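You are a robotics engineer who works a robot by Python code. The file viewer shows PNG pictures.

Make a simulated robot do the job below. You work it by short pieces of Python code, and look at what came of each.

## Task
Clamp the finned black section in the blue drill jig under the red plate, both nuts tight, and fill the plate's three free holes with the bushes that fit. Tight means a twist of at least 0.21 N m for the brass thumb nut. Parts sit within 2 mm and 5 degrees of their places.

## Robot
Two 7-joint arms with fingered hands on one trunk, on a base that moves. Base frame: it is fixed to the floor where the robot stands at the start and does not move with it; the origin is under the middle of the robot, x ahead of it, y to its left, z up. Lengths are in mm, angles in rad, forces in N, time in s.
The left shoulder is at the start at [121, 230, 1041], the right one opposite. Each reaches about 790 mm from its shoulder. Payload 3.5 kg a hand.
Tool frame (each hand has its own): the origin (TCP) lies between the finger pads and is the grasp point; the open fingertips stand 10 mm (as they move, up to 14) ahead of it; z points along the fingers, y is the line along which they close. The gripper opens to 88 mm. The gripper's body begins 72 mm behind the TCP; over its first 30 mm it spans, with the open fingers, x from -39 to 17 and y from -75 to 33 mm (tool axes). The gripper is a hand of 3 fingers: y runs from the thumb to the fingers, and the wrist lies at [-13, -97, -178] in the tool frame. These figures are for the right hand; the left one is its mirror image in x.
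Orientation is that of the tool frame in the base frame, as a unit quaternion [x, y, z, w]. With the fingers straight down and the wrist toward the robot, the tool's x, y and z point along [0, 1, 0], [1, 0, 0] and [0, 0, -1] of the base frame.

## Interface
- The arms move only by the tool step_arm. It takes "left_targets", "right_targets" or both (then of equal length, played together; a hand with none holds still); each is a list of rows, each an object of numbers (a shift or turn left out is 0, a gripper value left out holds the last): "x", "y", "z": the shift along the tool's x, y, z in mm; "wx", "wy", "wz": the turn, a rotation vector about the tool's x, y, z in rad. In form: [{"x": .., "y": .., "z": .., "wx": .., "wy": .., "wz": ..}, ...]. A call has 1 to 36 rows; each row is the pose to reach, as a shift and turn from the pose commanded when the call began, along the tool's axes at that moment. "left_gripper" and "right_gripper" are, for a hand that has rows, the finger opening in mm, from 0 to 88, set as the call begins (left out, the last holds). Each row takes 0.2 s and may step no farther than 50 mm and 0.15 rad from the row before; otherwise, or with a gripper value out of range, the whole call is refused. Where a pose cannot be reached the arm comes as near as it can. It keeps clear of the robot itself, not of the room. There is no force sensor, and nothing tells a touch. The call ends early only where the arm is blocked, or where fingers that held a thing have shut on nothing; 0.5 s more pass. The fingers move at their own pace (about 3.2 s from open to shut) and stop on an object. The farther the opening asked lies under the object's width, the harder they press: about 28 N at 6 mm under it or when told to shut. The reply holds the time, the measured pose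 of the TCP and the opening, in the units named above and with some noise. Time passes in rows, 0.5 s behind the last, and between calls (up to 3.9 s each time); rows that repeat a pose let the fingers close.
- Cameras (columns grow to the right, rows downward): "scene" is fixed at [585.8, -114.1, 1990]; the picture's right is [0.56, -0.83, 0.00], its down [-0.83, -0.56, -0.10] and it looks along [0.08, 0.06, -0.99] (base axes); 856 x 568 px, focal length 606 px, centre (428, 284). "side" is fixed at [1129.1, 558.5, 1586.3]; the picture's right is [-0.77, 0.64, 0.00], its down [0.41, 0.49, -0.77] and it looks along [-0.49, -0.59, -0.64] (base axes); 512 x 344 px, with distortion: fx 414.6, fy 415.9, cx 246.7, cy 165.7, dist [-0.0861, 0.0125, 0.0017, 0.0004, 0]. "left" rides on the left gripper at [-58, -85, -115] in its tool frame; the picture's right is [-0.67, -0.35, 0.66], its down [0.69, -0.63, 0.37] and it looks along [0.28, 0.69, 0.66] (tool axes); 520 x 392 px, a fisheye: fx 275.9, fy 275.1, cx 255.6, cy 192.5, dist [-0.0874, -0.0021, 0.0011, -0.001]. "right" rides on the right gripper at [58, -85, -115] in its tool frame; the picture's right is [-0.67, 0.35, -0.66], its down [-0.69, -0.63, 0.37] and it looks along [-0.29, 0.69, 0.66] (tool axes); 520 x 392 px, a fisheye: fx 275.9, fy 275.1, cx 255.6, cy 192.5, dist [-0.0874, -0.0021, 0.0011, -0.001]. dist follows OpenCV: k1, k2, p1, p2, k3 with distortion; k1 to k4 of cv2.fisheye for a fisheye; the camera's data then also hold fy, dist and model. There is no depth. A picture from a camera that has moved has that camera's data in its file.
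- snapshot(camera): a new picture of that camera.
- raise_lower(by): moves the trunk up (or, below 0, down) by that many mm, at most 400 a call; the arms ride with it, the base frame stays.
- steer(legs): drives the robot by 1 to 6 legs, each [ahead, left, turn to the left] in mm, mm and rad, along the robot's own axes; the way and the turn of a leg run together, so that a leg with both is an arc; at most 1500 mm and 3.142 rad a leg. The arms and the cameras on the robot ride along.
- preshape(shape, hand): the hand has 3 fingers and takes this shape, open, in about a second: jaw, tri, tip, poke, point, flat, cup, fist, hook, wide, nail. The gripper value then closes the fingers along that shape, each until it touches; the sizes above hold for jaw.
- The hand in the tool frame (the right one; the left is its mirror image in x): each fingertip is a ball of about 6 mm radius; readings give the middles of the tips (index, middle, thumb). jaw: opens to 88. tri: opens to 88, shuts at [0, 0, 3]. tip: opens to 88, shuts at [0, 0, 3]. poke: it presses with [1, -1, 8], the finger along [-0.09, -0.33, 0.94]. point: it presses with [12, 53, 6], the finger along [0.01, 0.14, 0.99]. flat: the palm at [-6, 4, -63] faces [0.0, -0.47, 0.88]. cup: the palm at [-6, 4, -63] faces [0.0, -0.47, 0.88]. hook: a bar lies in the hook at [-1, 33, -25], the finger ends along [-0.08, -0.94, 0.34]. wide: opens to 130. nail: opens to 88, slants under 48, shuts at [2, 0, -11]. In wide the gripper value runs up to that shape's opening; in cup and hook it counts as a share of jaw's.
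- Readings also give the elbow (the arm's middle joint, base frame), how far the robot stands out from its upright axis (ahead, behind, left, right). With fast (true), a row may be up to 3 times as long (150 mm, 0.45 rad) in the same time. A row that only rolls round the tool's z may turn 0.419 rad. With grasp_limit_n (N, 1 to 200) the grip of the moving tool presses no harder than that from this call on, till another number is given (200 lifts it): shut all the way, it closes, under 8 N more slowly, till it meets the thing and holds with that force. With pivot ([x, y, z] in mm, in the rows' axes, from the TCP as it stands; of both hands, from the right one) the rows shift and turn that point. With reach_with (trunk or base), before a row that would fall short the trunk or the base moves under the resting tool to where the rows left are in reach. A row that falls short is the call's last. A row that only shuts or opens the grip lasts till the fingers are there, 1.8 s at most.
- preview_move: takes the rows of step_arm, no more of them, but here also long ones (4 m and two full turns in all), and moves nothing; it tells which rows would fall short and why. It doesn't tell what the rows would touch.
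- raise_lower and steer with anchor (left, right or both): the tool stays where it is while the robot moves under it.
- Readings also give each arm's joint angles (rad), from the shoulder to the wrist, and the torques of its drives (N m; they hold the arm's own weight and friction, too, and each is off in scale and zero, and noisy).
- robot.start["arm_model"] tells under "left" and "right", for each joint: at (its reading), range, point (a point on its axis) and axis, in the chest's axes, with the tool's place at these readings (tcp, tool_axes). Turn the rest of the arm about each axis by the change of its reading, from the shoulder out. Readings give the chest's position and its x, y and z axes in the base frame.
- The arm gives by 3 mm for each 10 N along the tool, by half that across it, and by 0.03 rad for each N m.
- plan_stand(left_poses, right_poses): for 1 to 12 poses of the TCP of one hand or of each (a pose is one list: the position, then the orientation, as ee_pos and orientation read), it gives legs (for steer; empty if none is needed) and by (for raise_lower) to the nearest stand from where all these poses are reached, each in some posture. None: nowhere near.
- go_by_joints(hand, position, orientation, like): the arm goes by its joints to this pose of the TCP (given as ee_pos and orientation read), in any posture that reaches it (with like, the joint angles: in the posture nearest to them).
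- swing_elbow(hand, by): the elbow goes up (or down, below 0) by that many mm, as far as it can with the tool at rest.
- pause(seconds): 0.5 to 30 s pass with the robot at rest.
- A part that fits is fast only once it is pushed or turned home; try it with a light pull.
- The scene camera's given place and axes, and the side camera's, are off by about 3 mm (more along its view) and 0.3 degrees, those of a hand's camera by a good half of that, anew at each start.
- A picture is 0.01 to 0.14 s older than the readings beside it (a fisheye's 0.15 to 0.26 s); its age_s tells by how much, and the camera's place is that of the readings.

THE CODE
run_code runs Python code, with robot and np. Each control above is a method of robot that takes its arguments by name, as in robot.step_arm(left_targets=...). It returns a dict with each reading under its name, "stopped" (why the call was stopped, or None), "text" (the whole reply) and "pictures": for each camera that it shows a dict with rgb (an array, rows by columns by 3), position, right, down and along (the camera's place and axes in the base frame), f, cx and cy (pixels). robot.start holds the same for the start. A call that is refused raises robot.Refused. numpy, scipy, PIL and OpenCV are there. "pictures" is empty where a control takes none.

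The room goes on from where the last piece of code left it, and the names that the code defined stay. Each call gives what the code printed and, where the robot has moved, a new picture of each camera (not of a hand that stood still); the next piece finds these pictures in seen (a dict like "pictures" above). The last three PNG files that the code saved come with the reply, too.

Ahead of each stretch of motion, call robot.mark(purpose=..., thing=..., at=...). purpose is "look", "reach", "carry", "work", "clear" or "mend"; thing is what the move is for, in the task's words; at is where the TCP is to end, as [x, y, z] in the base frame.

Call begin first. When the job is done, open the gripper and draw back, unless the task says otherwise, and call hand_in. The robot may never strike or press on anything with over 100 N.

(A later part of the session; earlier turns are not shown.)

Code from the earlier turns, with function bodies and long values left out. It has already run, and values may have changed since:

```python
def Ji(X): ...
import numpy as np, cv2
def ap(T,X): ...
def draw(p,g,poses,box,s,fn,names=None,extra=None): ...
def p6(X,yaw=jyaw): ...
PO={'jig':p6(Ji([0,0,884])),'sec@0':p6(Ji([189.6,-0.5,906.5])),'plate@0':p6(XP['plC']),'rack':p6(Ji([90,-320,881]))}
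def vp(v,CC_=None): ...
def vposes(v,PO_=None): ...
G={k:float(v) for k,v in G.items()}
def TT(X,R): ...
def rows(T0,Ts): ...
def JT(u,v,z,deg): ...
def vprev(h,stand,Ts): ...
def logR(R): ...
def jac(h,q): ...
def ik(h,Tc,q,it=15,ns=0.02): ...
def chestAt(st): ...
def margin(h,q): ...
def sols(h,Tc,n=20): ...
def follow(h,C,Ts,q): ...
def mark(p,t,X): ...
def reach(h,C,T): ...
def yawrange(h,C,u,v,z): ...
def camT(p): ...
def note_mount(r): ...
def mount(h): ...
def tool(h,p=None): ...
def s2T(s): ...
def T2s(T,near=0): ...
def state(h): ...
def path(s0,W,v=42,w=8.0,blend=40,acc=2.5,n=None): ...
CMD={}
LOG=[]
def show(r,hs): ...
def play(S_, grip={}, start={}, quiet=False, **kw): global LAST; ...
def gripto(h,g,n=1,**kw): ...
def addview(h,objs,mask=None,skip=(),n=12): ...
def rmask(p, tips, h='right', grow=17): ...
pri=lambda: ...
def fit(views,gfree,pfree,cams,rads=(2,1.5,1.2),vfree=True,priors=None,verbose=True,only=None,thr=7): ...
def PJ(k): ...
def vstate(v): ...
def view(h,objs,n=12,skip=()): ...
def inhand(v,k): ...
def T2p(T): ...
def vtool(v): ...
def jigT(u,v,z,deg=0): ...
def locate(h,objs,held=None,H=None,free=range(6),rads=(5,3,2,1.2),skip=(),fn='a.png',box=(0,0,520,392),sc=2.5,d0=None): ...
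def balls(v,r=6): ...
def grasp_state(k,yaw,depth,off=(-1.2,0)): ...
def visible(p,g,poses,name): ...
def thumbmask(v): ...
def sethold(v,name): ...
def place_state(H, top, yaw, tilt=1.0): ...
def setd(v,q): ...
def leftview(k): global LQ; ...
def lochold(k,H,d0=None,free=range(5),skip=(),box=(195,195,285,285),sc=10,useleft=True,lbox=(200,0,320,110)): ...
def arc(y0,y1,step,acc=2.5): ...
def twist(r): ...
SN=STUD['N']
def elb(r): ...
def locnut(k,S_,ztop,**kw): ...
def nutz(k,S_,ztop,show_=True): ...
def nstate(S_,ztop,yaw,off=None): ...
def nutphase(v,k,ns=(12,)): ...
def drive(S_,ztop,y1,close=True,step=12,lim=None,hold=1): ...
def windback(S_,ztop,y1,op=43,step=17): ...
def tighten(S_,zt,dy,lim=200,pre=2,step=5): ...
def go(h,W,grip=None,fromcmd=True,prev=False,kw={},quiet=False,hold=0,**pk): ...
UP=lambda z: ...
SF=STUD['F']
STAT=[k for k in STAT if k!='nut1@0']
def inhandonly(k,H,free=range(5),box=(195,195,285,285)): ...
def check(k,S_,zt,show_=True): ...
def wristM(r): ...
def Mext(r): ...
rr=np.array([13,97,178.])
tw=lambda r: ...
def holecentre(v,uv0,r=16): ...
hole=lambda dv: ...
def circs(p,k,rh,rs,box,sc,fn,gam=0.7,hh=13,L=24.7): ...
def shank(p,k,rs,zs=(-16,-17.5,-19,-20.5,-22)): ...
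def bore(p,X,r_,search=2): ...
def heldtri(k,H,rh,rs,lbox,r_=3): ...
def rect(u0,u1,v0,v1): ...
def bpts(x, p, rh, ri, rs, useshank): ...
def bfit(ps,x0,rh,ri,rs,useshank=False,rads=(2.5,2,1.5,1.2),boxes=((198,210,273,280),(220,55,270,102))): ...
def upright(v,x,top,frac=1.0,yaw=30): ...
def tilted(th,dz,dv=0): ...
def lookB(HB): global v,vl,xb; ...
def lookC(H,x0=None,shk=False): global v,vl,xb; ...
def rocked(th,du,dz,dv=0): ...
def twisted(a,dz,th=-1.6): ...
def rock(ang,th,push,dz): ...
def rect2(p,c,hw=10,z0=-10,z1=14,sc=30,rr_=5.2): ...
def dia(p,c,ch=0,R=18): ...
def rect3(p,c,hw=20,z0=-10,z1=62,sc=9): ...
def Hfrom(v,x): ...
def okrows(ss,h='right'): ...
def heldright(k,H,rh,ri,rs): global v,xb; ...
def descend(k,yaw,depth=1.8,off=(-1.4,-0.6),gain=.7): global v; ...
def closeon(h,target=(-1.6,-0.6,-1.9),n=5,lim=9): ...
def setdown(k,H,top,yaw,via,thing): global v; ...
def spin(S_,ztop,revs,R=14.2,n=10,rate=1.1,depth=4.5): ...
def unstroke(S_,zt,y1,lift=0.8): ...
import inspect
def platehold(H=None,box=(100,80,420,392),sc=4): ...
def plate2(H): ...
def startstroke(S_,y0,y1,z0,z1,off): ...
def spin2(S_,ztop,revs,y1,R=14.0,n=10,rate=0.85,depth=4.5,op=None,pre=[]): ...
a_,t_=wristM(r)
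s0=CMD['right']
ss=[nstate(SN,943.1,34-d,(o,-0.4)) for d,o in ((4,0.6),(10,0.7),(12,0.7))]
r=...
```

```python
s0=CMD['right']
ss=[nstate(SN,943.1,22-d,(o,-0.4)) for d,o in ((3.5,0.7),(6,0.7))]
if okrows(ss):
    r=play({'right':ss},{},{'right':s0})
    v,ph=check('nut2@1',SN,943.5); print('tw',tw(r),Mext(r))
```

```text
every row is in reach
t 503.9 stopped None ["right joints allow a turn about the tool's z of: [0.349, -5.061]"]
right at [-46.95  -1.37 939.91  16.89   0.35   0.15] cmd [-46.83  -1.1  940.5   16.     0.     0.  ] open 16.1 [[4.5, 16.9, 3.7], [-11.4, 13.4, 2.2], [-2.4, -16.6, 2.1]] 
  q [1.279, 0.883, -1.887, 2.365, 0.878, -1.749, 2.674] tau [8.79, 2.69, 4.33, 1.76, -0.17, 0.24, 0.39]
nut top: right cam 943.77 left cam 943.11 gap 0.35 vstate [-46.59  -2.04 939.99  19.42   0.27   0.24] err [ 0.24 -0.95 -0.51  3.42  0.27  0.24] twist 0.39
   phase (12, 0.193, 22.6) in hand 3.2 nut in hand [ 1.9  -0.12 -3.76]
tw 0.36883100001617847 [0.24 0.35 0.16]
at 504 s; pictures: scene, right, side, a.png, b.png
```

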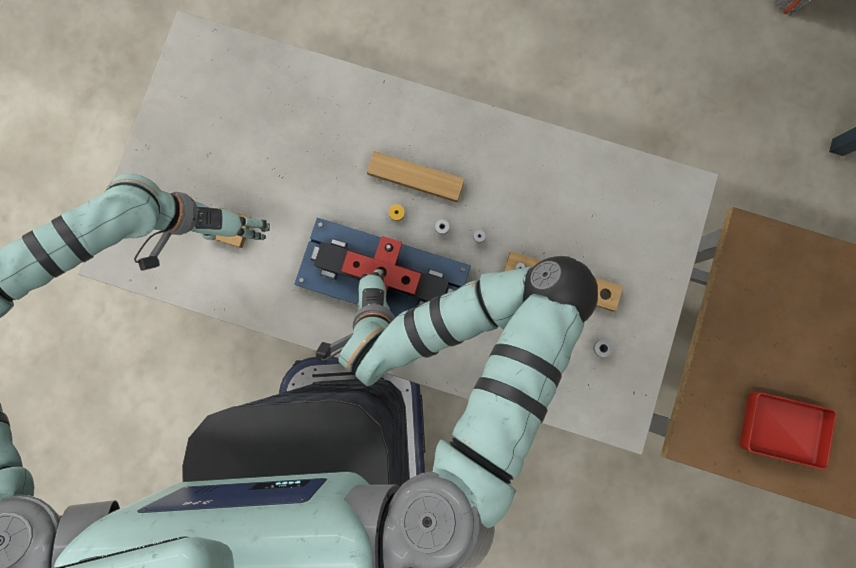

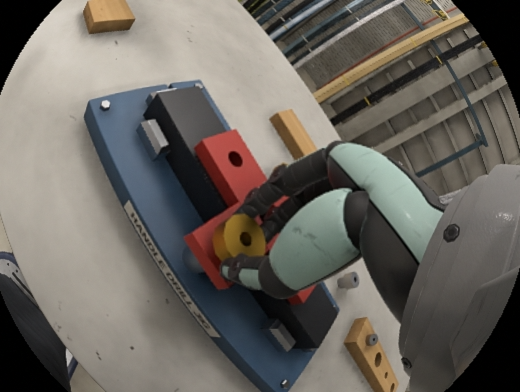

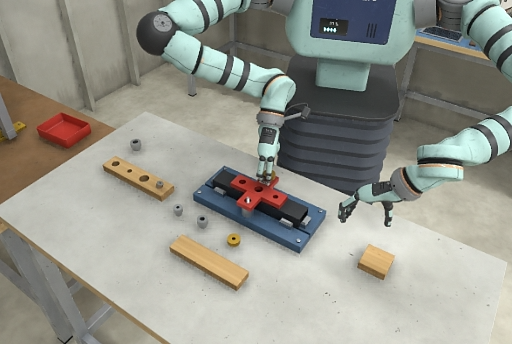

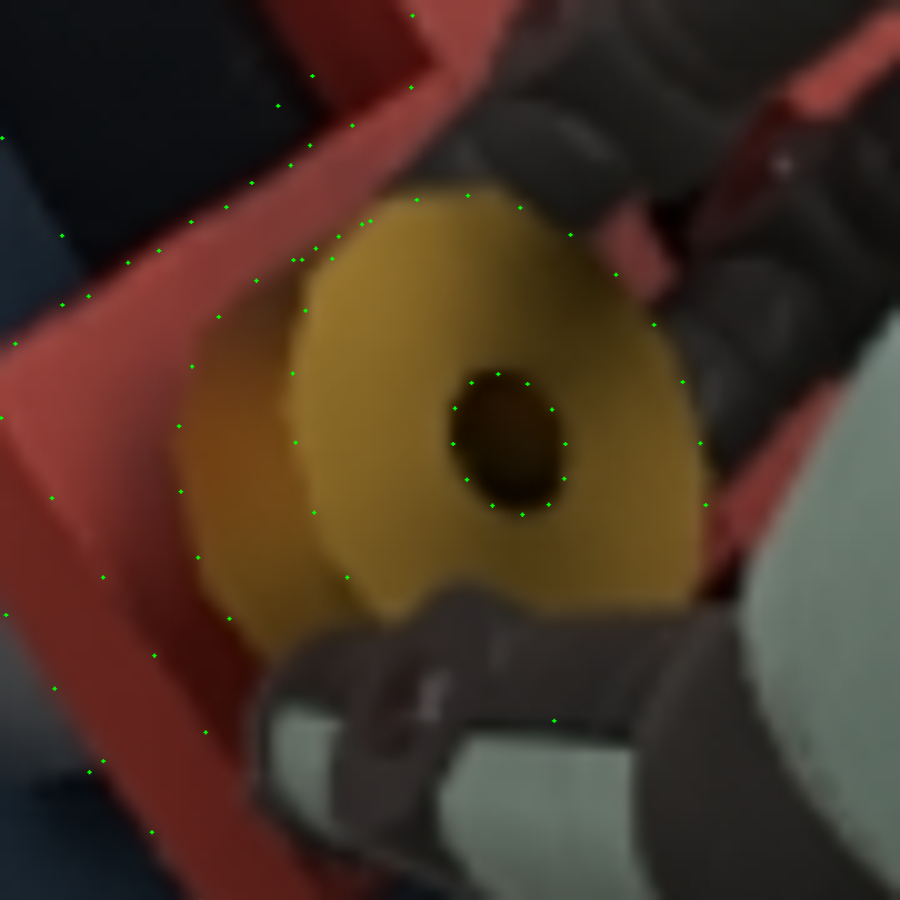

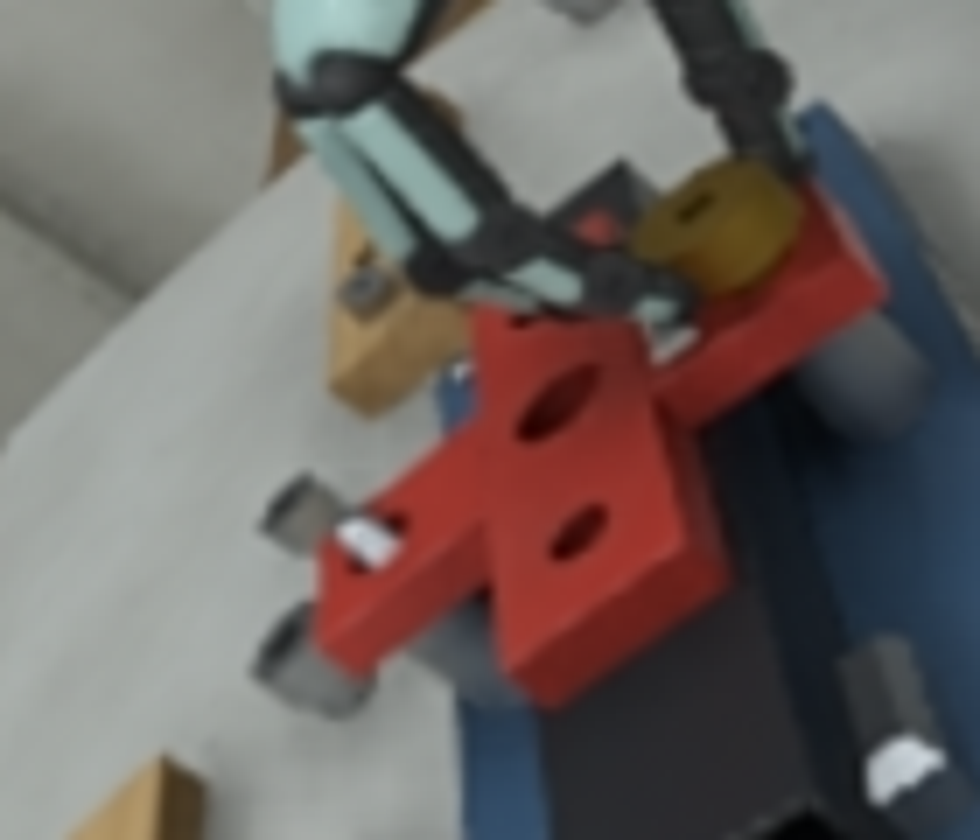

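```python
s0=CMD['right']; PO['nut2@2']=p6(Ji([*SN[:2],943.5]))
g=grasp_state('nut1@3',110,2.4,(-1.6,-0.6))
pre=[s0,s0+[0,0,0,2,0,0],s0+[0,0,.5,4,0,0],s0+[0,0,5,7,0,0],s0+[0,0,15,11,0,0]]
W=[s0+[4,0,30,18,0,0],np.r_[g[:2]+[-5,0],968,102,0,0],g+UP(17)]
ss=pre+list(path(pre[-1],W,blend=25)); ss.append(ss[-1]); print(np.round(ss)[4:])
if okrows(ss):
    mark('reach','brass thumb nut',Ji(g[:3]))
    r=play({'right':ss},{'right':43},{'right':s0}); STAT.append('nut2@2')
    v=locate('right',STAT,fn=None); print(inhand(v,'nut1@3')[:3,3])
    h=descend('nut1@3',110,2.4,(-1.6,-0.6)); draw(vp(v),G,vposes(v),(100,130,330,350),5,'a.png',extra=balls(v))
```

```text
[[-47.  -1. 956.  27.   0.   0.]
 [-45.  -1. 962.  30.   0.   0.]
 [-37.  -1. 970.  36.   0.   0.]
 [-20.   1. 970.  44.   0.   0.]
 [ -2.   2. 970.  52.   0.   0.]
 [ 15.   4. 970.  59.   0.   0.]
 [ 33.   5. 969.  67.   0.   0.]
 [ 51.   7. 969.  75.   0.   0.]
 [ 68.   8. 969.  83.   0.   0.]
 [ 86.  10. 968.  90.   0.   0.]
 [104.  11. 968.  98.   0.   0.]
 [115.  12. 941. 105.   0.   0.]
 [117.  12. 908. 108.   0.   0.]
 [118.  12. 892. 110.   0.   0.]
 [118.  12. 892. 110.   0.   0.]]
every row is in reach
t 509.0 stopped None ["right joints allow a turn about the tool's z of: [2.618, -1.222]"]
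right at [114.97   9.42 890.57 109.8    0.13   0.25] cmd [117.84  12.2  892.1  110.     0.     0.  ] open 43.2 [[4.4, 27.7, 3.6], [-9.8, 27.7, 3.1], [0.0, -27.9, 2.1]] 
  q [1.496, 0.749, -2.283, 1.232, -0.084, 0.731, 0.951] tau [13.73, 5.29, 3.21, -1.93, 0.21, 0.22, 0.07]
n 294 mad px 0.198 [0.2]
 d right [ 1.39 -0.05 -0.09 -0.29  3.57 -3.04] in J [0.67 0.72 0.99]
vstate [115.27   9.8  891.19 109.77  -0.03   0.46] cmd [117.84  12.2  892.1  110.     0.     0.  ]
[-4.94  0.76 13.65]
t 510.1 stopped None ["right joints allow a turn about the tool's z of: [2.618, -0.873]"]
right at [118.67  13.47 873.85 110.18   0.1    0.41] cmd [119.64  13.87 875.21 110.     0.     0.  ] open 43.2 [[4.4, 27.7, 3.6], [-9.8, 27.7, 3.1], [0.0, -27.9, 2.1]] 
  q [1.45, 0.705, -2.269, 1.152, -0.091, 0.761, 0.934] tau [13.21, 4.51, 2.97, -2.34, 0.14, 0.3, 0.06]
n 257 mad px 0.199 [0.2]
 d right [ 0.61 -1.31  0.13  1.37  1.28  1.02] in J [-0.8  0.9  0.8]
vstate [117.96  14.17 874.49 110.2   -0.     0.35] cmd [119.64  13.87 875.21 110.     0.     0.  ]
in hand [-0.79 -2.41 -3.02]
at 510 s; pictures: scene, right, side, a.png
```

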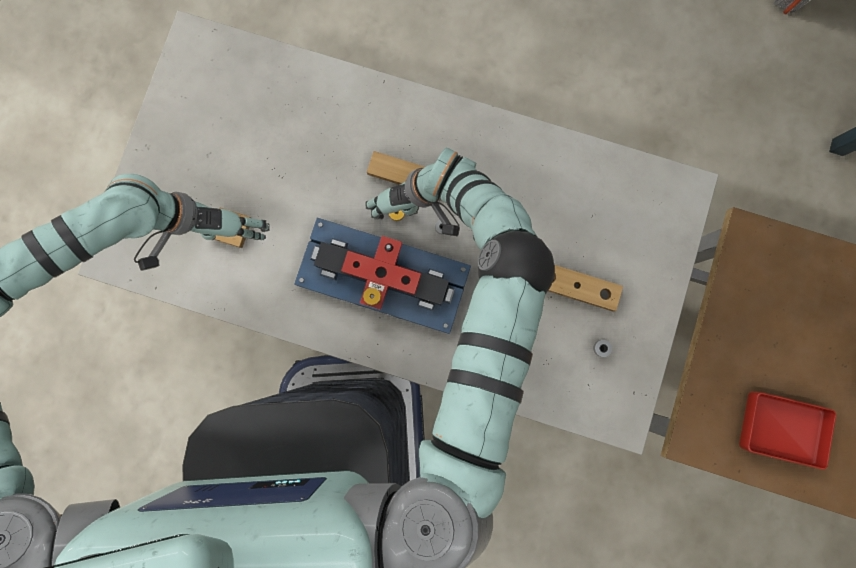

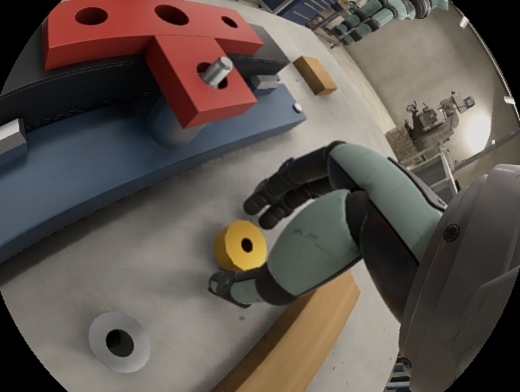

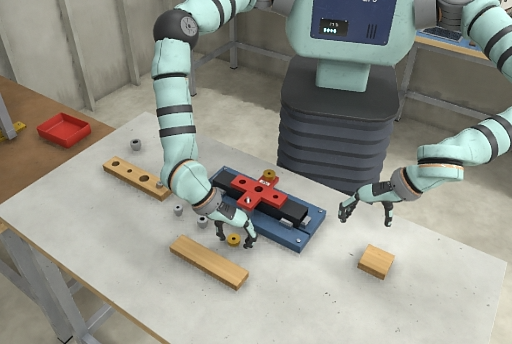

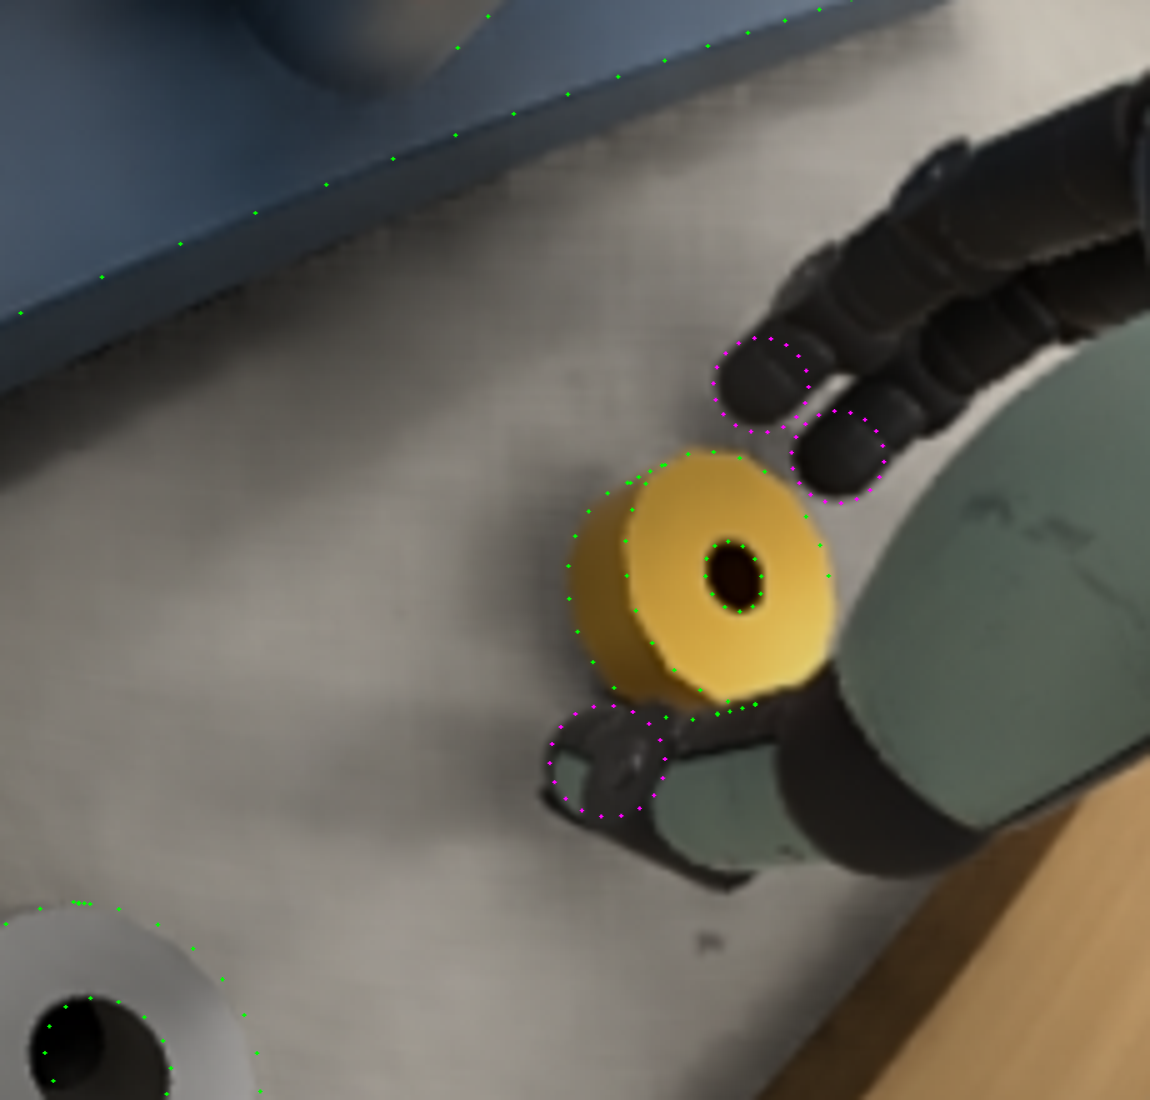

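```python
r=closeon(h,(-1.8,-0.7,-2.8),n=5,lim=12); STAT.remove('nut1@3')
v=locate('right',STAT,fn=None); hz=inhand(v,'nut1@3')[2,3]
Hf=inhandonly('nut1@1',TT([-2.5,-.7,hz],np.diag([1,-1,-1.])),free=[0,1,3,4])
if np.degrees(np.hypot(*Hf[:2,2]))<3:
    Hn1=TT(Hf[:3,3],np.diag([1,-1,-1.])); s0=CMD['right']
    s=place_state(Hn1,[*SF[:2],956.5],200,0)+[0.6,0,0,0,0,0]
    ss=list(path(s0,[s0+UP(10),[108,9,966,145],s+[4,0,16,-5,0,0],s],blend=28)); ss.append(ss[-1]); print(np.round(ss))
    if okrows(ss):
        mark('carry','brass thumb nut',Ji([*SF[:2],945.5]))
        r=play({'right':ss},{},{'right':s0})
        v=lochold('nut1@1',Hn1,free=[0,1,3,4],lbox=(170,20,290,130)); print(SF,PJ('nut1@1'))
```

```text
t 511.5 stopped None ["right joints allow a turn about the tool's z of: [2.618, -0.873]"]
right at [118.25  13.14 874.28 110.29   0.19   0.24] cmd [119.2   12.43 875.36 110.     0.    -0.  ] open 24.4 [[4.4, 17.4, 3.1], [-8.5, 17.1, 2.8], [0.9, -18.5, 1.1]] 
  q [1.45, 0.71, -2.269, 1.157, -0.091, 0.759, 0.932] tau [13.46, 4.55, 3.22, -2.39, 0.17, 0.31, 0.02]
n 212 mad px 0.181 [0.18]
 d right [ 0.3  -0.59 -0.8   3.58  1.41 -0.63] in J [-0.38 -0.23  0.94]
vstate [118.22  12.5  874.94 110.16   0.02   0.18] cmd [119.2   12.43 875.36 110.     0.    -0.  ]
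inhand [-1.38 -1.09 -2.56] [ 1.24 -1.04]
[[119.  12. 889. 112.   0.   0.]
 [117.  12. 905. 118.   0.   0.]
 [114.  11. 923. 126.   0.   0.]
 [111.  10. 942. 134.   0.   0.]
 [109.   9. 959. 142.   0.   0.]
 [102.   8. 966. 150.   0.   0.]
 [ 92.   6. 967. 158.   0.   0.]
 [ 83.   4. 968. 166.   0.   0.]
 [ 73.   2. 968. 174.   0.   0.]
 [ 64.   1. 969. 182.   0.   0.]
 [ 54.  -1. 970. 190.   0.   0.]
 [ 47.  -2. 964. 197.   0.   0.]
 [ 45.  -2. 954. 200.   0.   0.]
 [ 45.  -2. 954. 200.   0.   0.]]
every row is in reach
t 514.7 stopped None ["right joints allow a turn about the tool's z of: [3.665, -2.793]"]
right at [ 43.51  -3.27 953.04 200.38   0.05   0.1 ] cmd [ 44.65  -2.27 953.94 200.     0.     0.  ] open 21.1 [[4.4, 17.4, 3.1], [-9.3, 15.8, 3.2], [-0.7, -17.9, 3.1]] 
  q [1.662, 0.59, -2.199, 1.286, -1.07, 1.564, 0.066] tau [14.55, 4.98, 3.31, -1.95, 0.19, 0.36, 0.08]
n 667 mad px 0.207 [0.22, 0.2]
nut1@1 [ 43.88  -1.72 955.67 -69.52   1.21   1.6 ] sd [0.11 0.11 0.68 0.52]
 d right [ 0.69  1.75 -0.67 -1.82  2.71 -1.41] in J [0.73 1.84 0.25]
 d left [ 1.03 -1.03 -1.26 -2.21  0.47  3.64] in J [-1.85 -0.06  0.53]
vstate [ 44.37  -1.9  953.08 200.45  -0.12   0.02] cmd [ 44.65  -2.27 953.94 200.     0.     0.  ] inhand [-0.34  0.39 -2.58] [ 1.8  -1.02]
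[ 44.59  -0.6  885.17] [ 43.88  -1.72 955.67 -69.52   1.21   1.6 ]
at 515 s; pictures: scene, right, side, a.png, b.png
```

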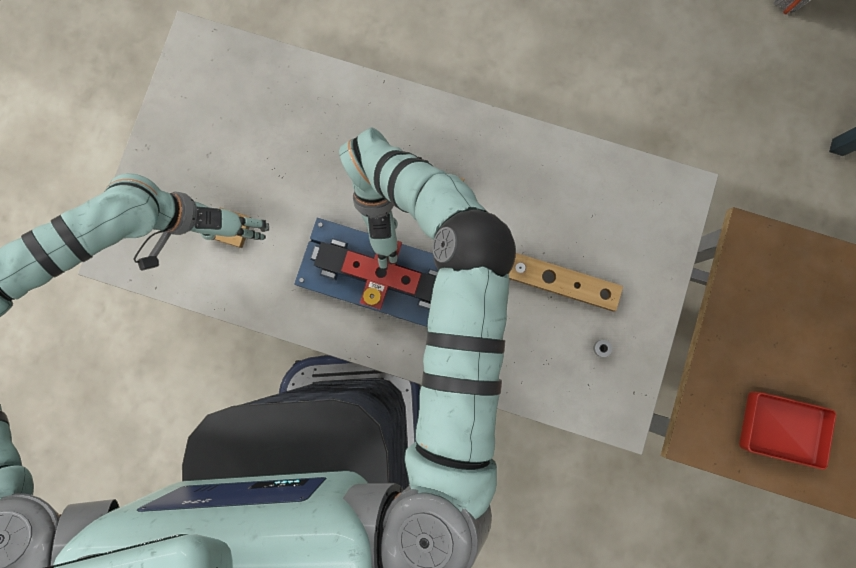

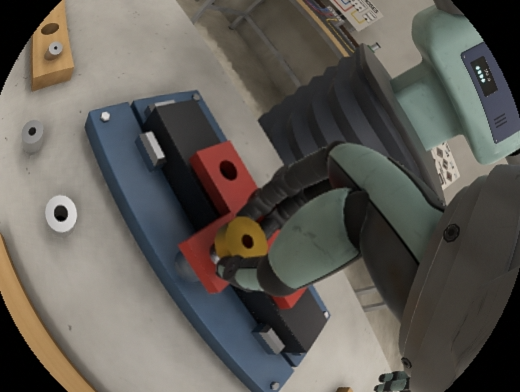

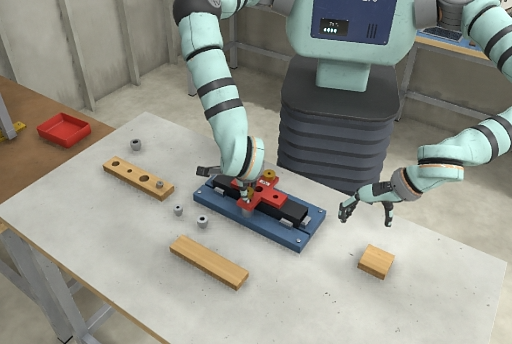

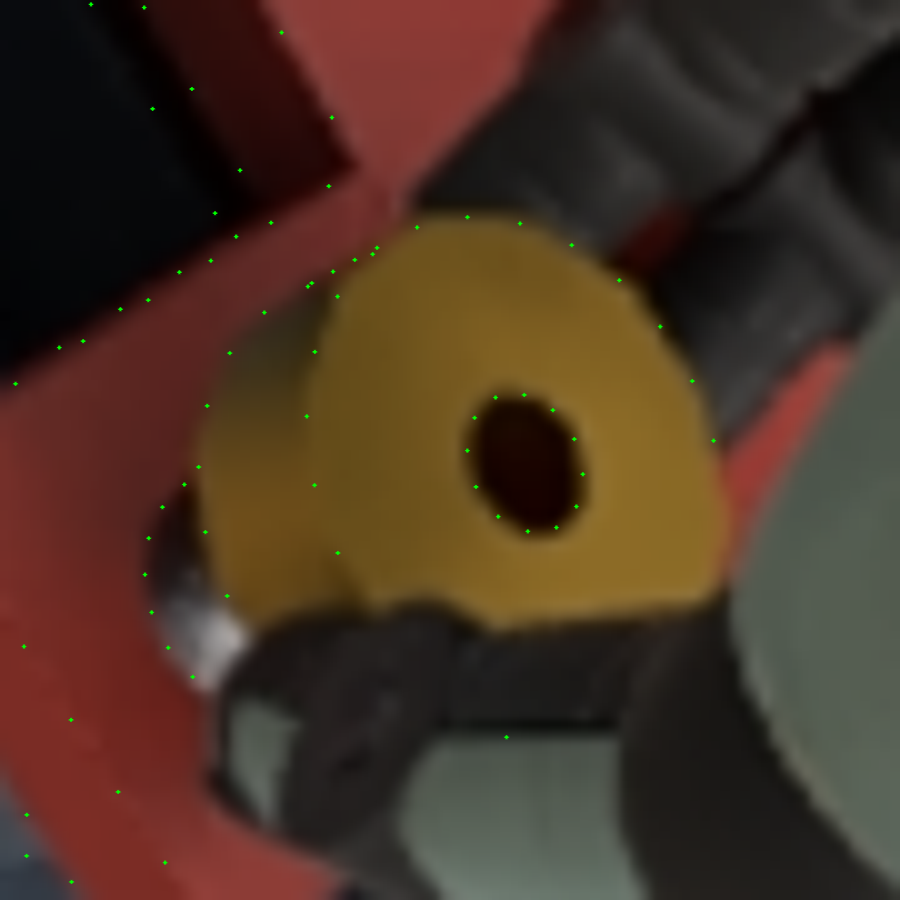

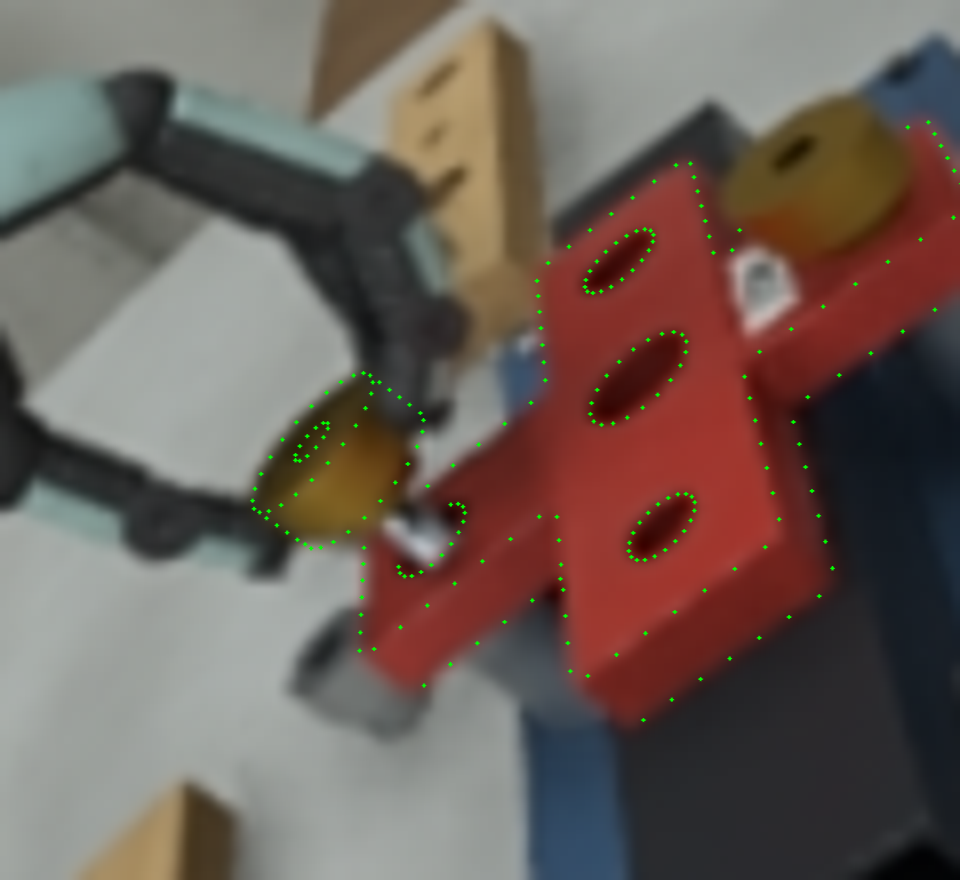

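```python
Hn1=inhand(v,'nut1@1'); s0=CMD['right']; s=s0+[0.85,0.85,0,0,0,0]
r=play({'right':[s+UP(z) for z in (-1,-2.8,-5,-7,-7)]},{},{'right':s0}); print(Mext(r))
v=lochold('nut1@1',Hn1,free=[0,1,3,4],lbox=(170,20,290,130)); print(PJ('nut1@1'))
```

```text
t 515.7 stopped None ["right joints allow a turn about the tool's z of: [3.665, -2.793]"]
right at [ 43.93  -1.15 945.93 200.31   0.1    0.02] cmd [ 45.5   -1.42 946.94 200.     0.     0.  ] open 21.1 [[4.4, 17.4, 3.1], [-9.3, 15.8, 3.2], [-0.7, -17.9, 3.1]] 
  q [1.646, 0.576, -2.197, 1.264, -1.07, 1.562, 0.063] tau [13.82, 4.25, 3.3, -2.14, 0.12, 0.38, 0.05]
[-0.04  0.01 -0.01]
n 667 mad px 0.214 [0.24, 0.21]
nut1@1 [ 44.91  -0.13 951.27 -69.54   1.78   2.66] sd [0.12 0.11 0.71 0.6 ]
 d right [ 1.67  0.97 -3.05 -4.37  1.94 -2.52] in J [1.69 1.6  2.76]
 d left [ 1.17 -1.27 -0.9  -2.82  0.97  3.31] in J [-1.87 -0.44  0.29]
vstate [ 45.5   -0.32 948.62 200.42  -0.19   0.06] cmd [ 45.5   -1.42 946.94 200.     0.     0.  ] inhand [-0.38  0.49 -2.65] [ 2.75 -1.76]
[ 44.91  -0.13 951.27 -69.54   1.78   2.66]
at 516 s; pictures: scene, right, side, a.png, b.png
```

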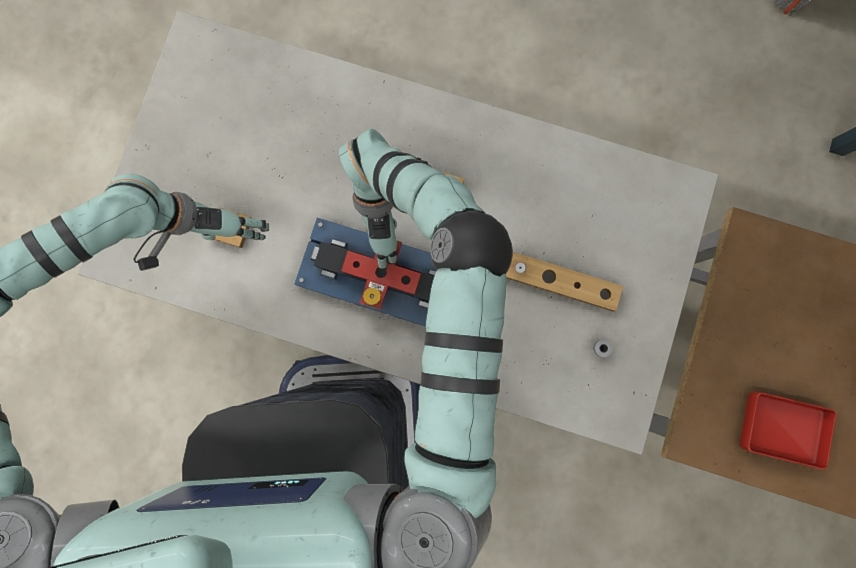

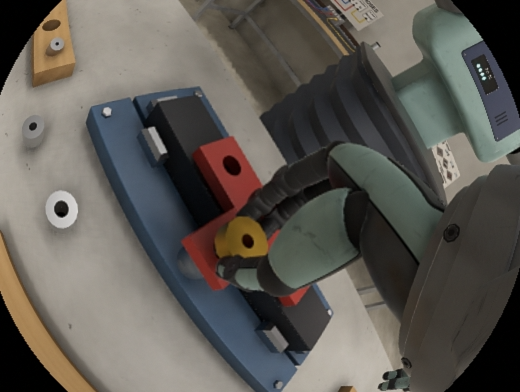

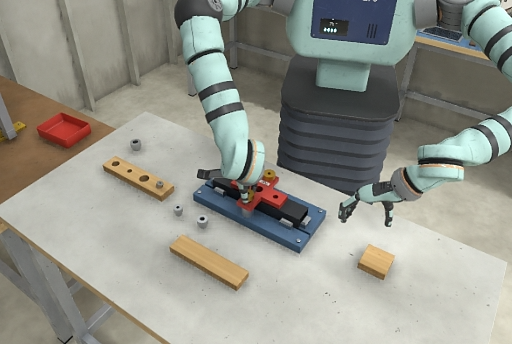

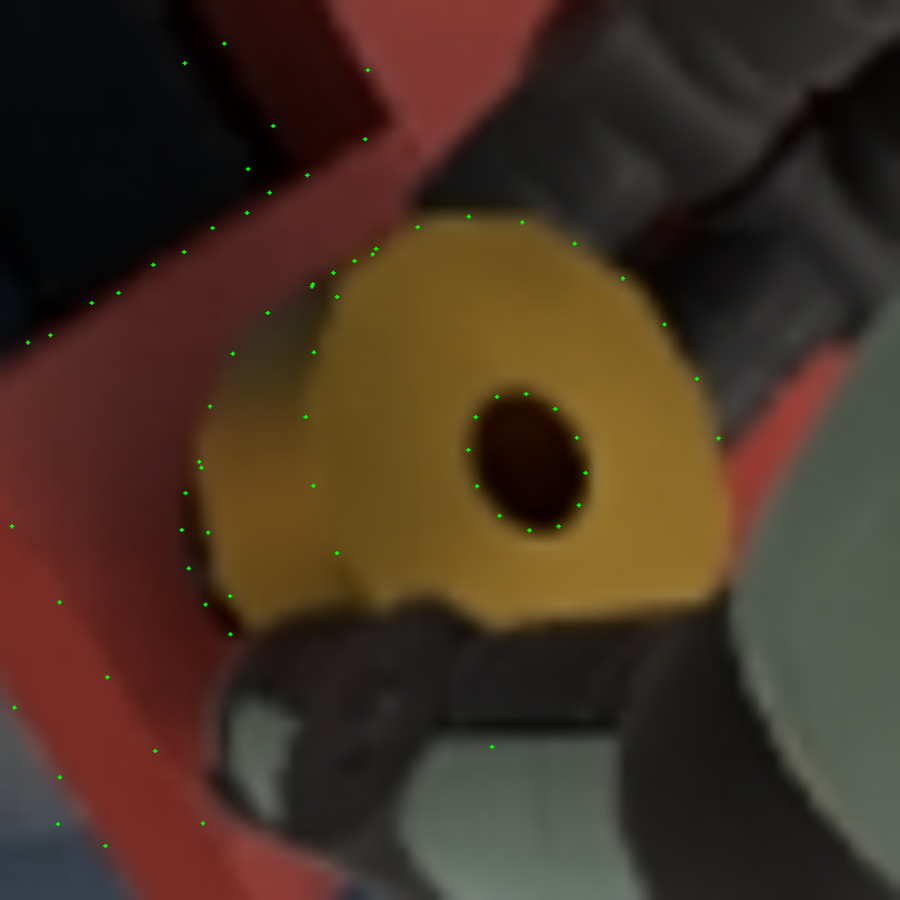

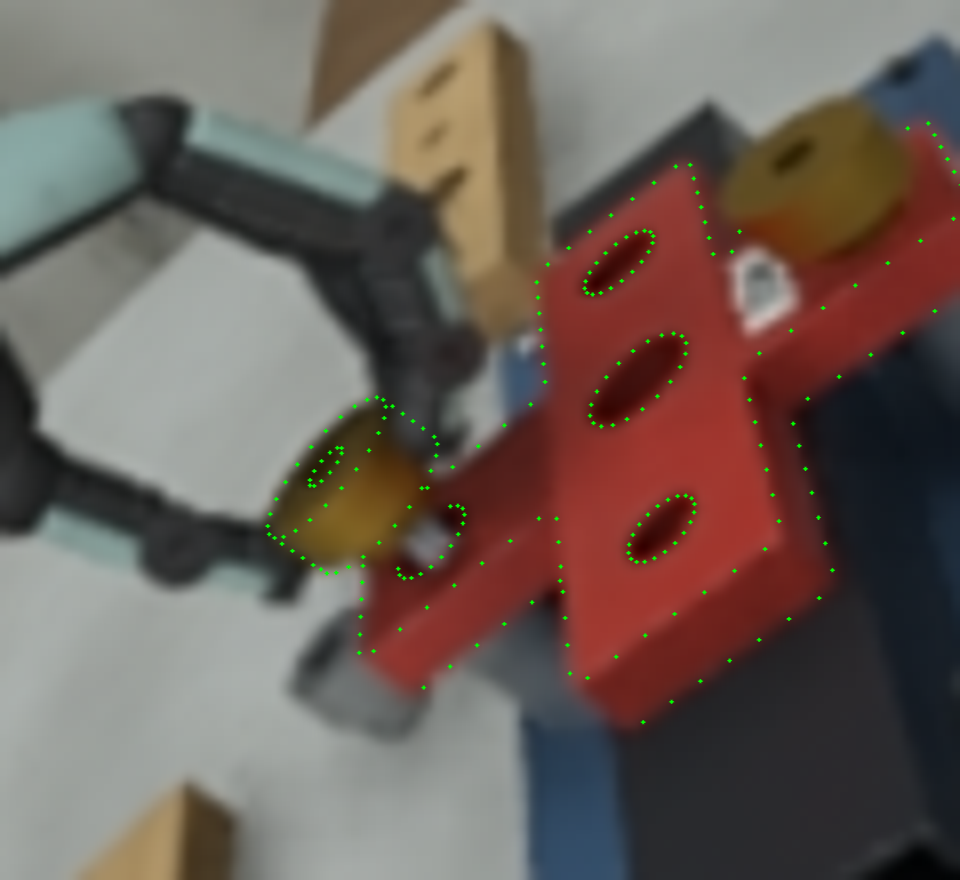

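```python
mark('work','brass thumb nut',Ji([*SF[:2],944]))
s0=CMD['right']
ss=startstroke(SF,200,35,944.9,944.0,(-0.5,0.1))
if okrows(ss):
    r=play({'right':ss},{},{'right':s0}); print(Mext(r),tw(r))
    v,ph=check('nut1@1',SF,948.0)
```

```text
every row is in reach
t 519.6 stopped None ["right joints allow a turn about the tool's z of: [0.873, -5.76]"]
right at [ 44.22  -0.66 944.46  35.1    0.03   0.22] cmd [ 44.22  -0.25 944.    35.     0.     0.  ] open 21.0 [[4.4, 17.4, 3.1], [-10.0, 15.9, 2.7], [-0.3, -18.1, 1.9]] 
  q [1.606, 0.977, -2.189, 2.126, 0.548, -0.935, 2.231] tau [9.0, 2.87, 2.84, 0.06, 0.05, -0.07, 0.04]
[ 0.35 -0.19  0.13] 0.0506309599326151
nut top: right cam 948.04 left cam 947.77 gap 4.62 vstate [ 44.73  -0.15 944.07  37.15  -0.11   0.03] err [ 0.51  0.1   0.07  2.15 -0.11  0.03] twist 0.06
   phase (12, 0.129, 5.5) in hand 28.4 nut in hand [ 0.16 -0.11 -3.97]
at 520 s; pictures: scene, right, side, a.png, b.png
```

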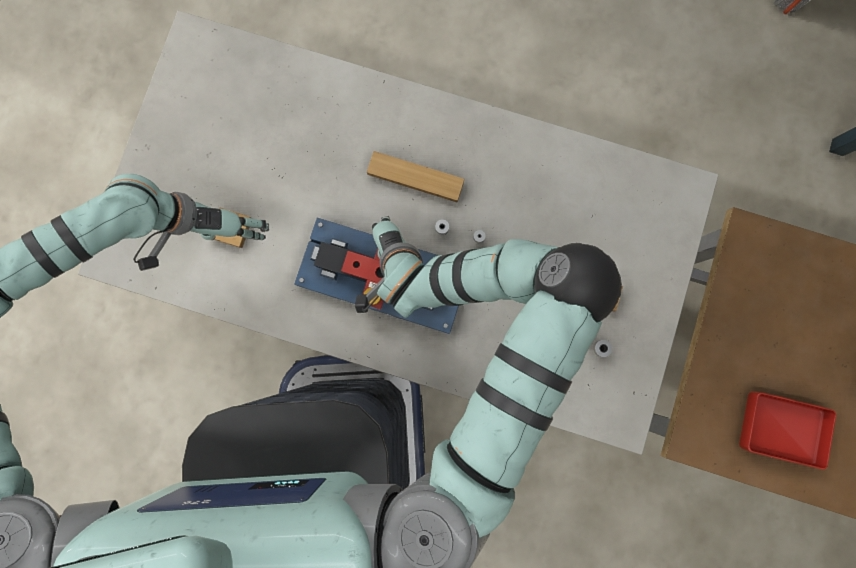

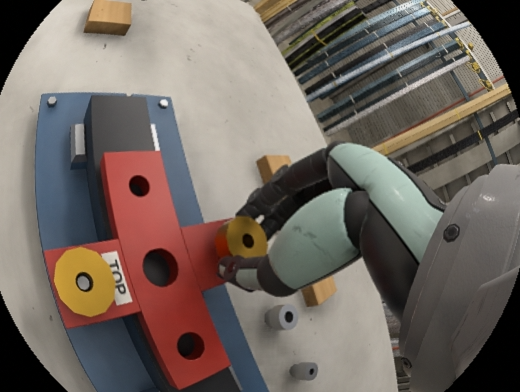

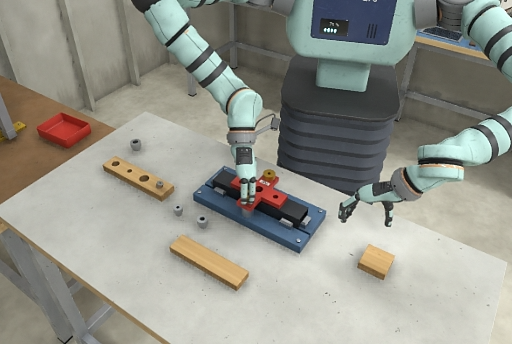

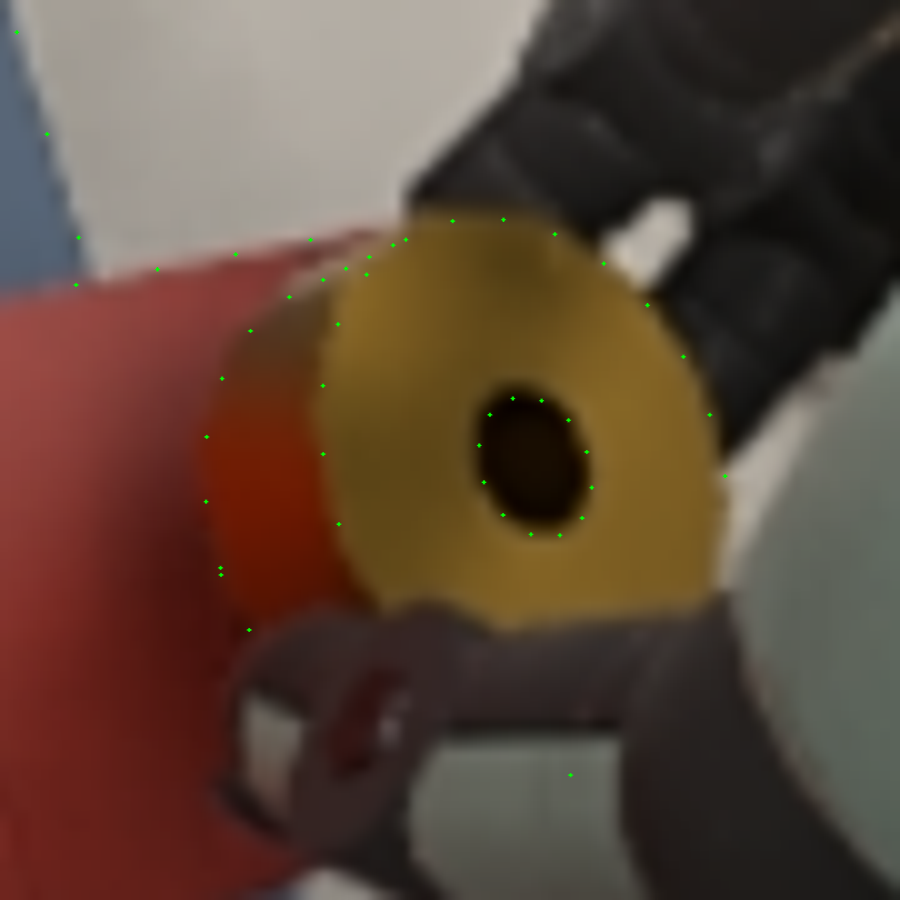

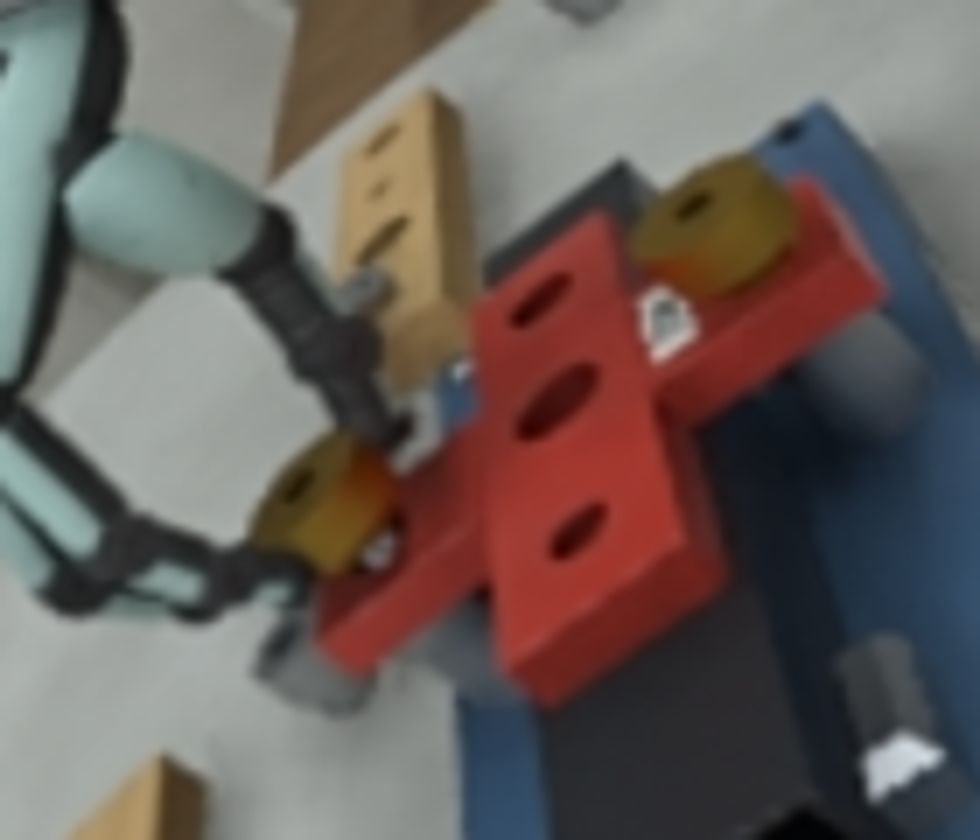

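```python
s0=CMD['right']
pre=[s0+UP(.2),s0+UP(.2),nstate(SF,946.4,35,(-0.5,-1.5)),nstate(SF,946.2,35,(-0.3,-5))]
r=spin2(SF,947.9,-3,62,op=46,pre=pre); print(Mext(r))
v=nutz('nut1@1',SF,945.5); z=PO['nut1@1'][2]
if 944.8<z<946.3:
    r=spin2(SF,945.7,-3,85,rate=0.75,depth=4.0); print(Mext(r))
    v,ph=check('nut1@1',SF,943.6); print('tw',tw(r))
```

```text
every row is in reach
t 528.2 stopped None ["right joints allow a turn about the tool's z of: [1.396, -5.236]"]
right at [ 47.16   6.4  941.14  62.15   0.13   0.01] cmd [ 47.79   5.4  940.85  62.     0.     0.  ] open 46.8 [[5.8, 28.5, 3.0], [-9.2, 29.7, 3.0], [0.0, -30.6, 1.7]] 
  q [1.621, 1.012, -2.238, 2.009, 0.246, -0.435, 1.826] tau [11.4, 2.96, 3.73, -0.44, -0.09, 0.11, 0.01]
[ 0.24  0.04 -0.08]
nut top: right cam 945.47 left cam 945.22 gap 2.05 vstate [ 47.29   6.77 939.63  62.07   0.37  -0.07] err [-0.5   1.37 -1.22  0.07  0.37 -0.07] twist -0.04
every row is in reach
t 535.1 stopped None ["right joints allow a turn about the tool's z of: [1.745, -4.887]"]
right at [ 44.42   4.11 937.03  84.85   0.08   0.2 ] cmd [ 45.22   6.57 940.2   85.     0.     0.  ] open 46.4 [[5.8, 28.5, 3.0], [-9.2, 29.7, 3.0], [0.1, -29.9, 3.2]] 
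  q [1.634, 1.004, -2.265, 1.881, 0.082, -0.01, 1.461] tau [11.79, 3.03, 3.58, -0.8, 0.01, 0.2, 0.07]
[ 0.8   0.16 -0.09]
nut top: right cam 943.69 left cam 943.31 gap 0.28 vstate [ 43.83   5.08 937.7   84.72   0.22   0.11] err [-1.4  -1.48 -2.5  -0.28  0.22  0.11] twist -0.32
   phase (12, 0.208, 5.8) in hand 11.1 nut in hand [-1.07 -5.39 -6.02]
tw 0.04947208453505931
at 535 s; pictures: scene, right, side, a.png, b.png
```

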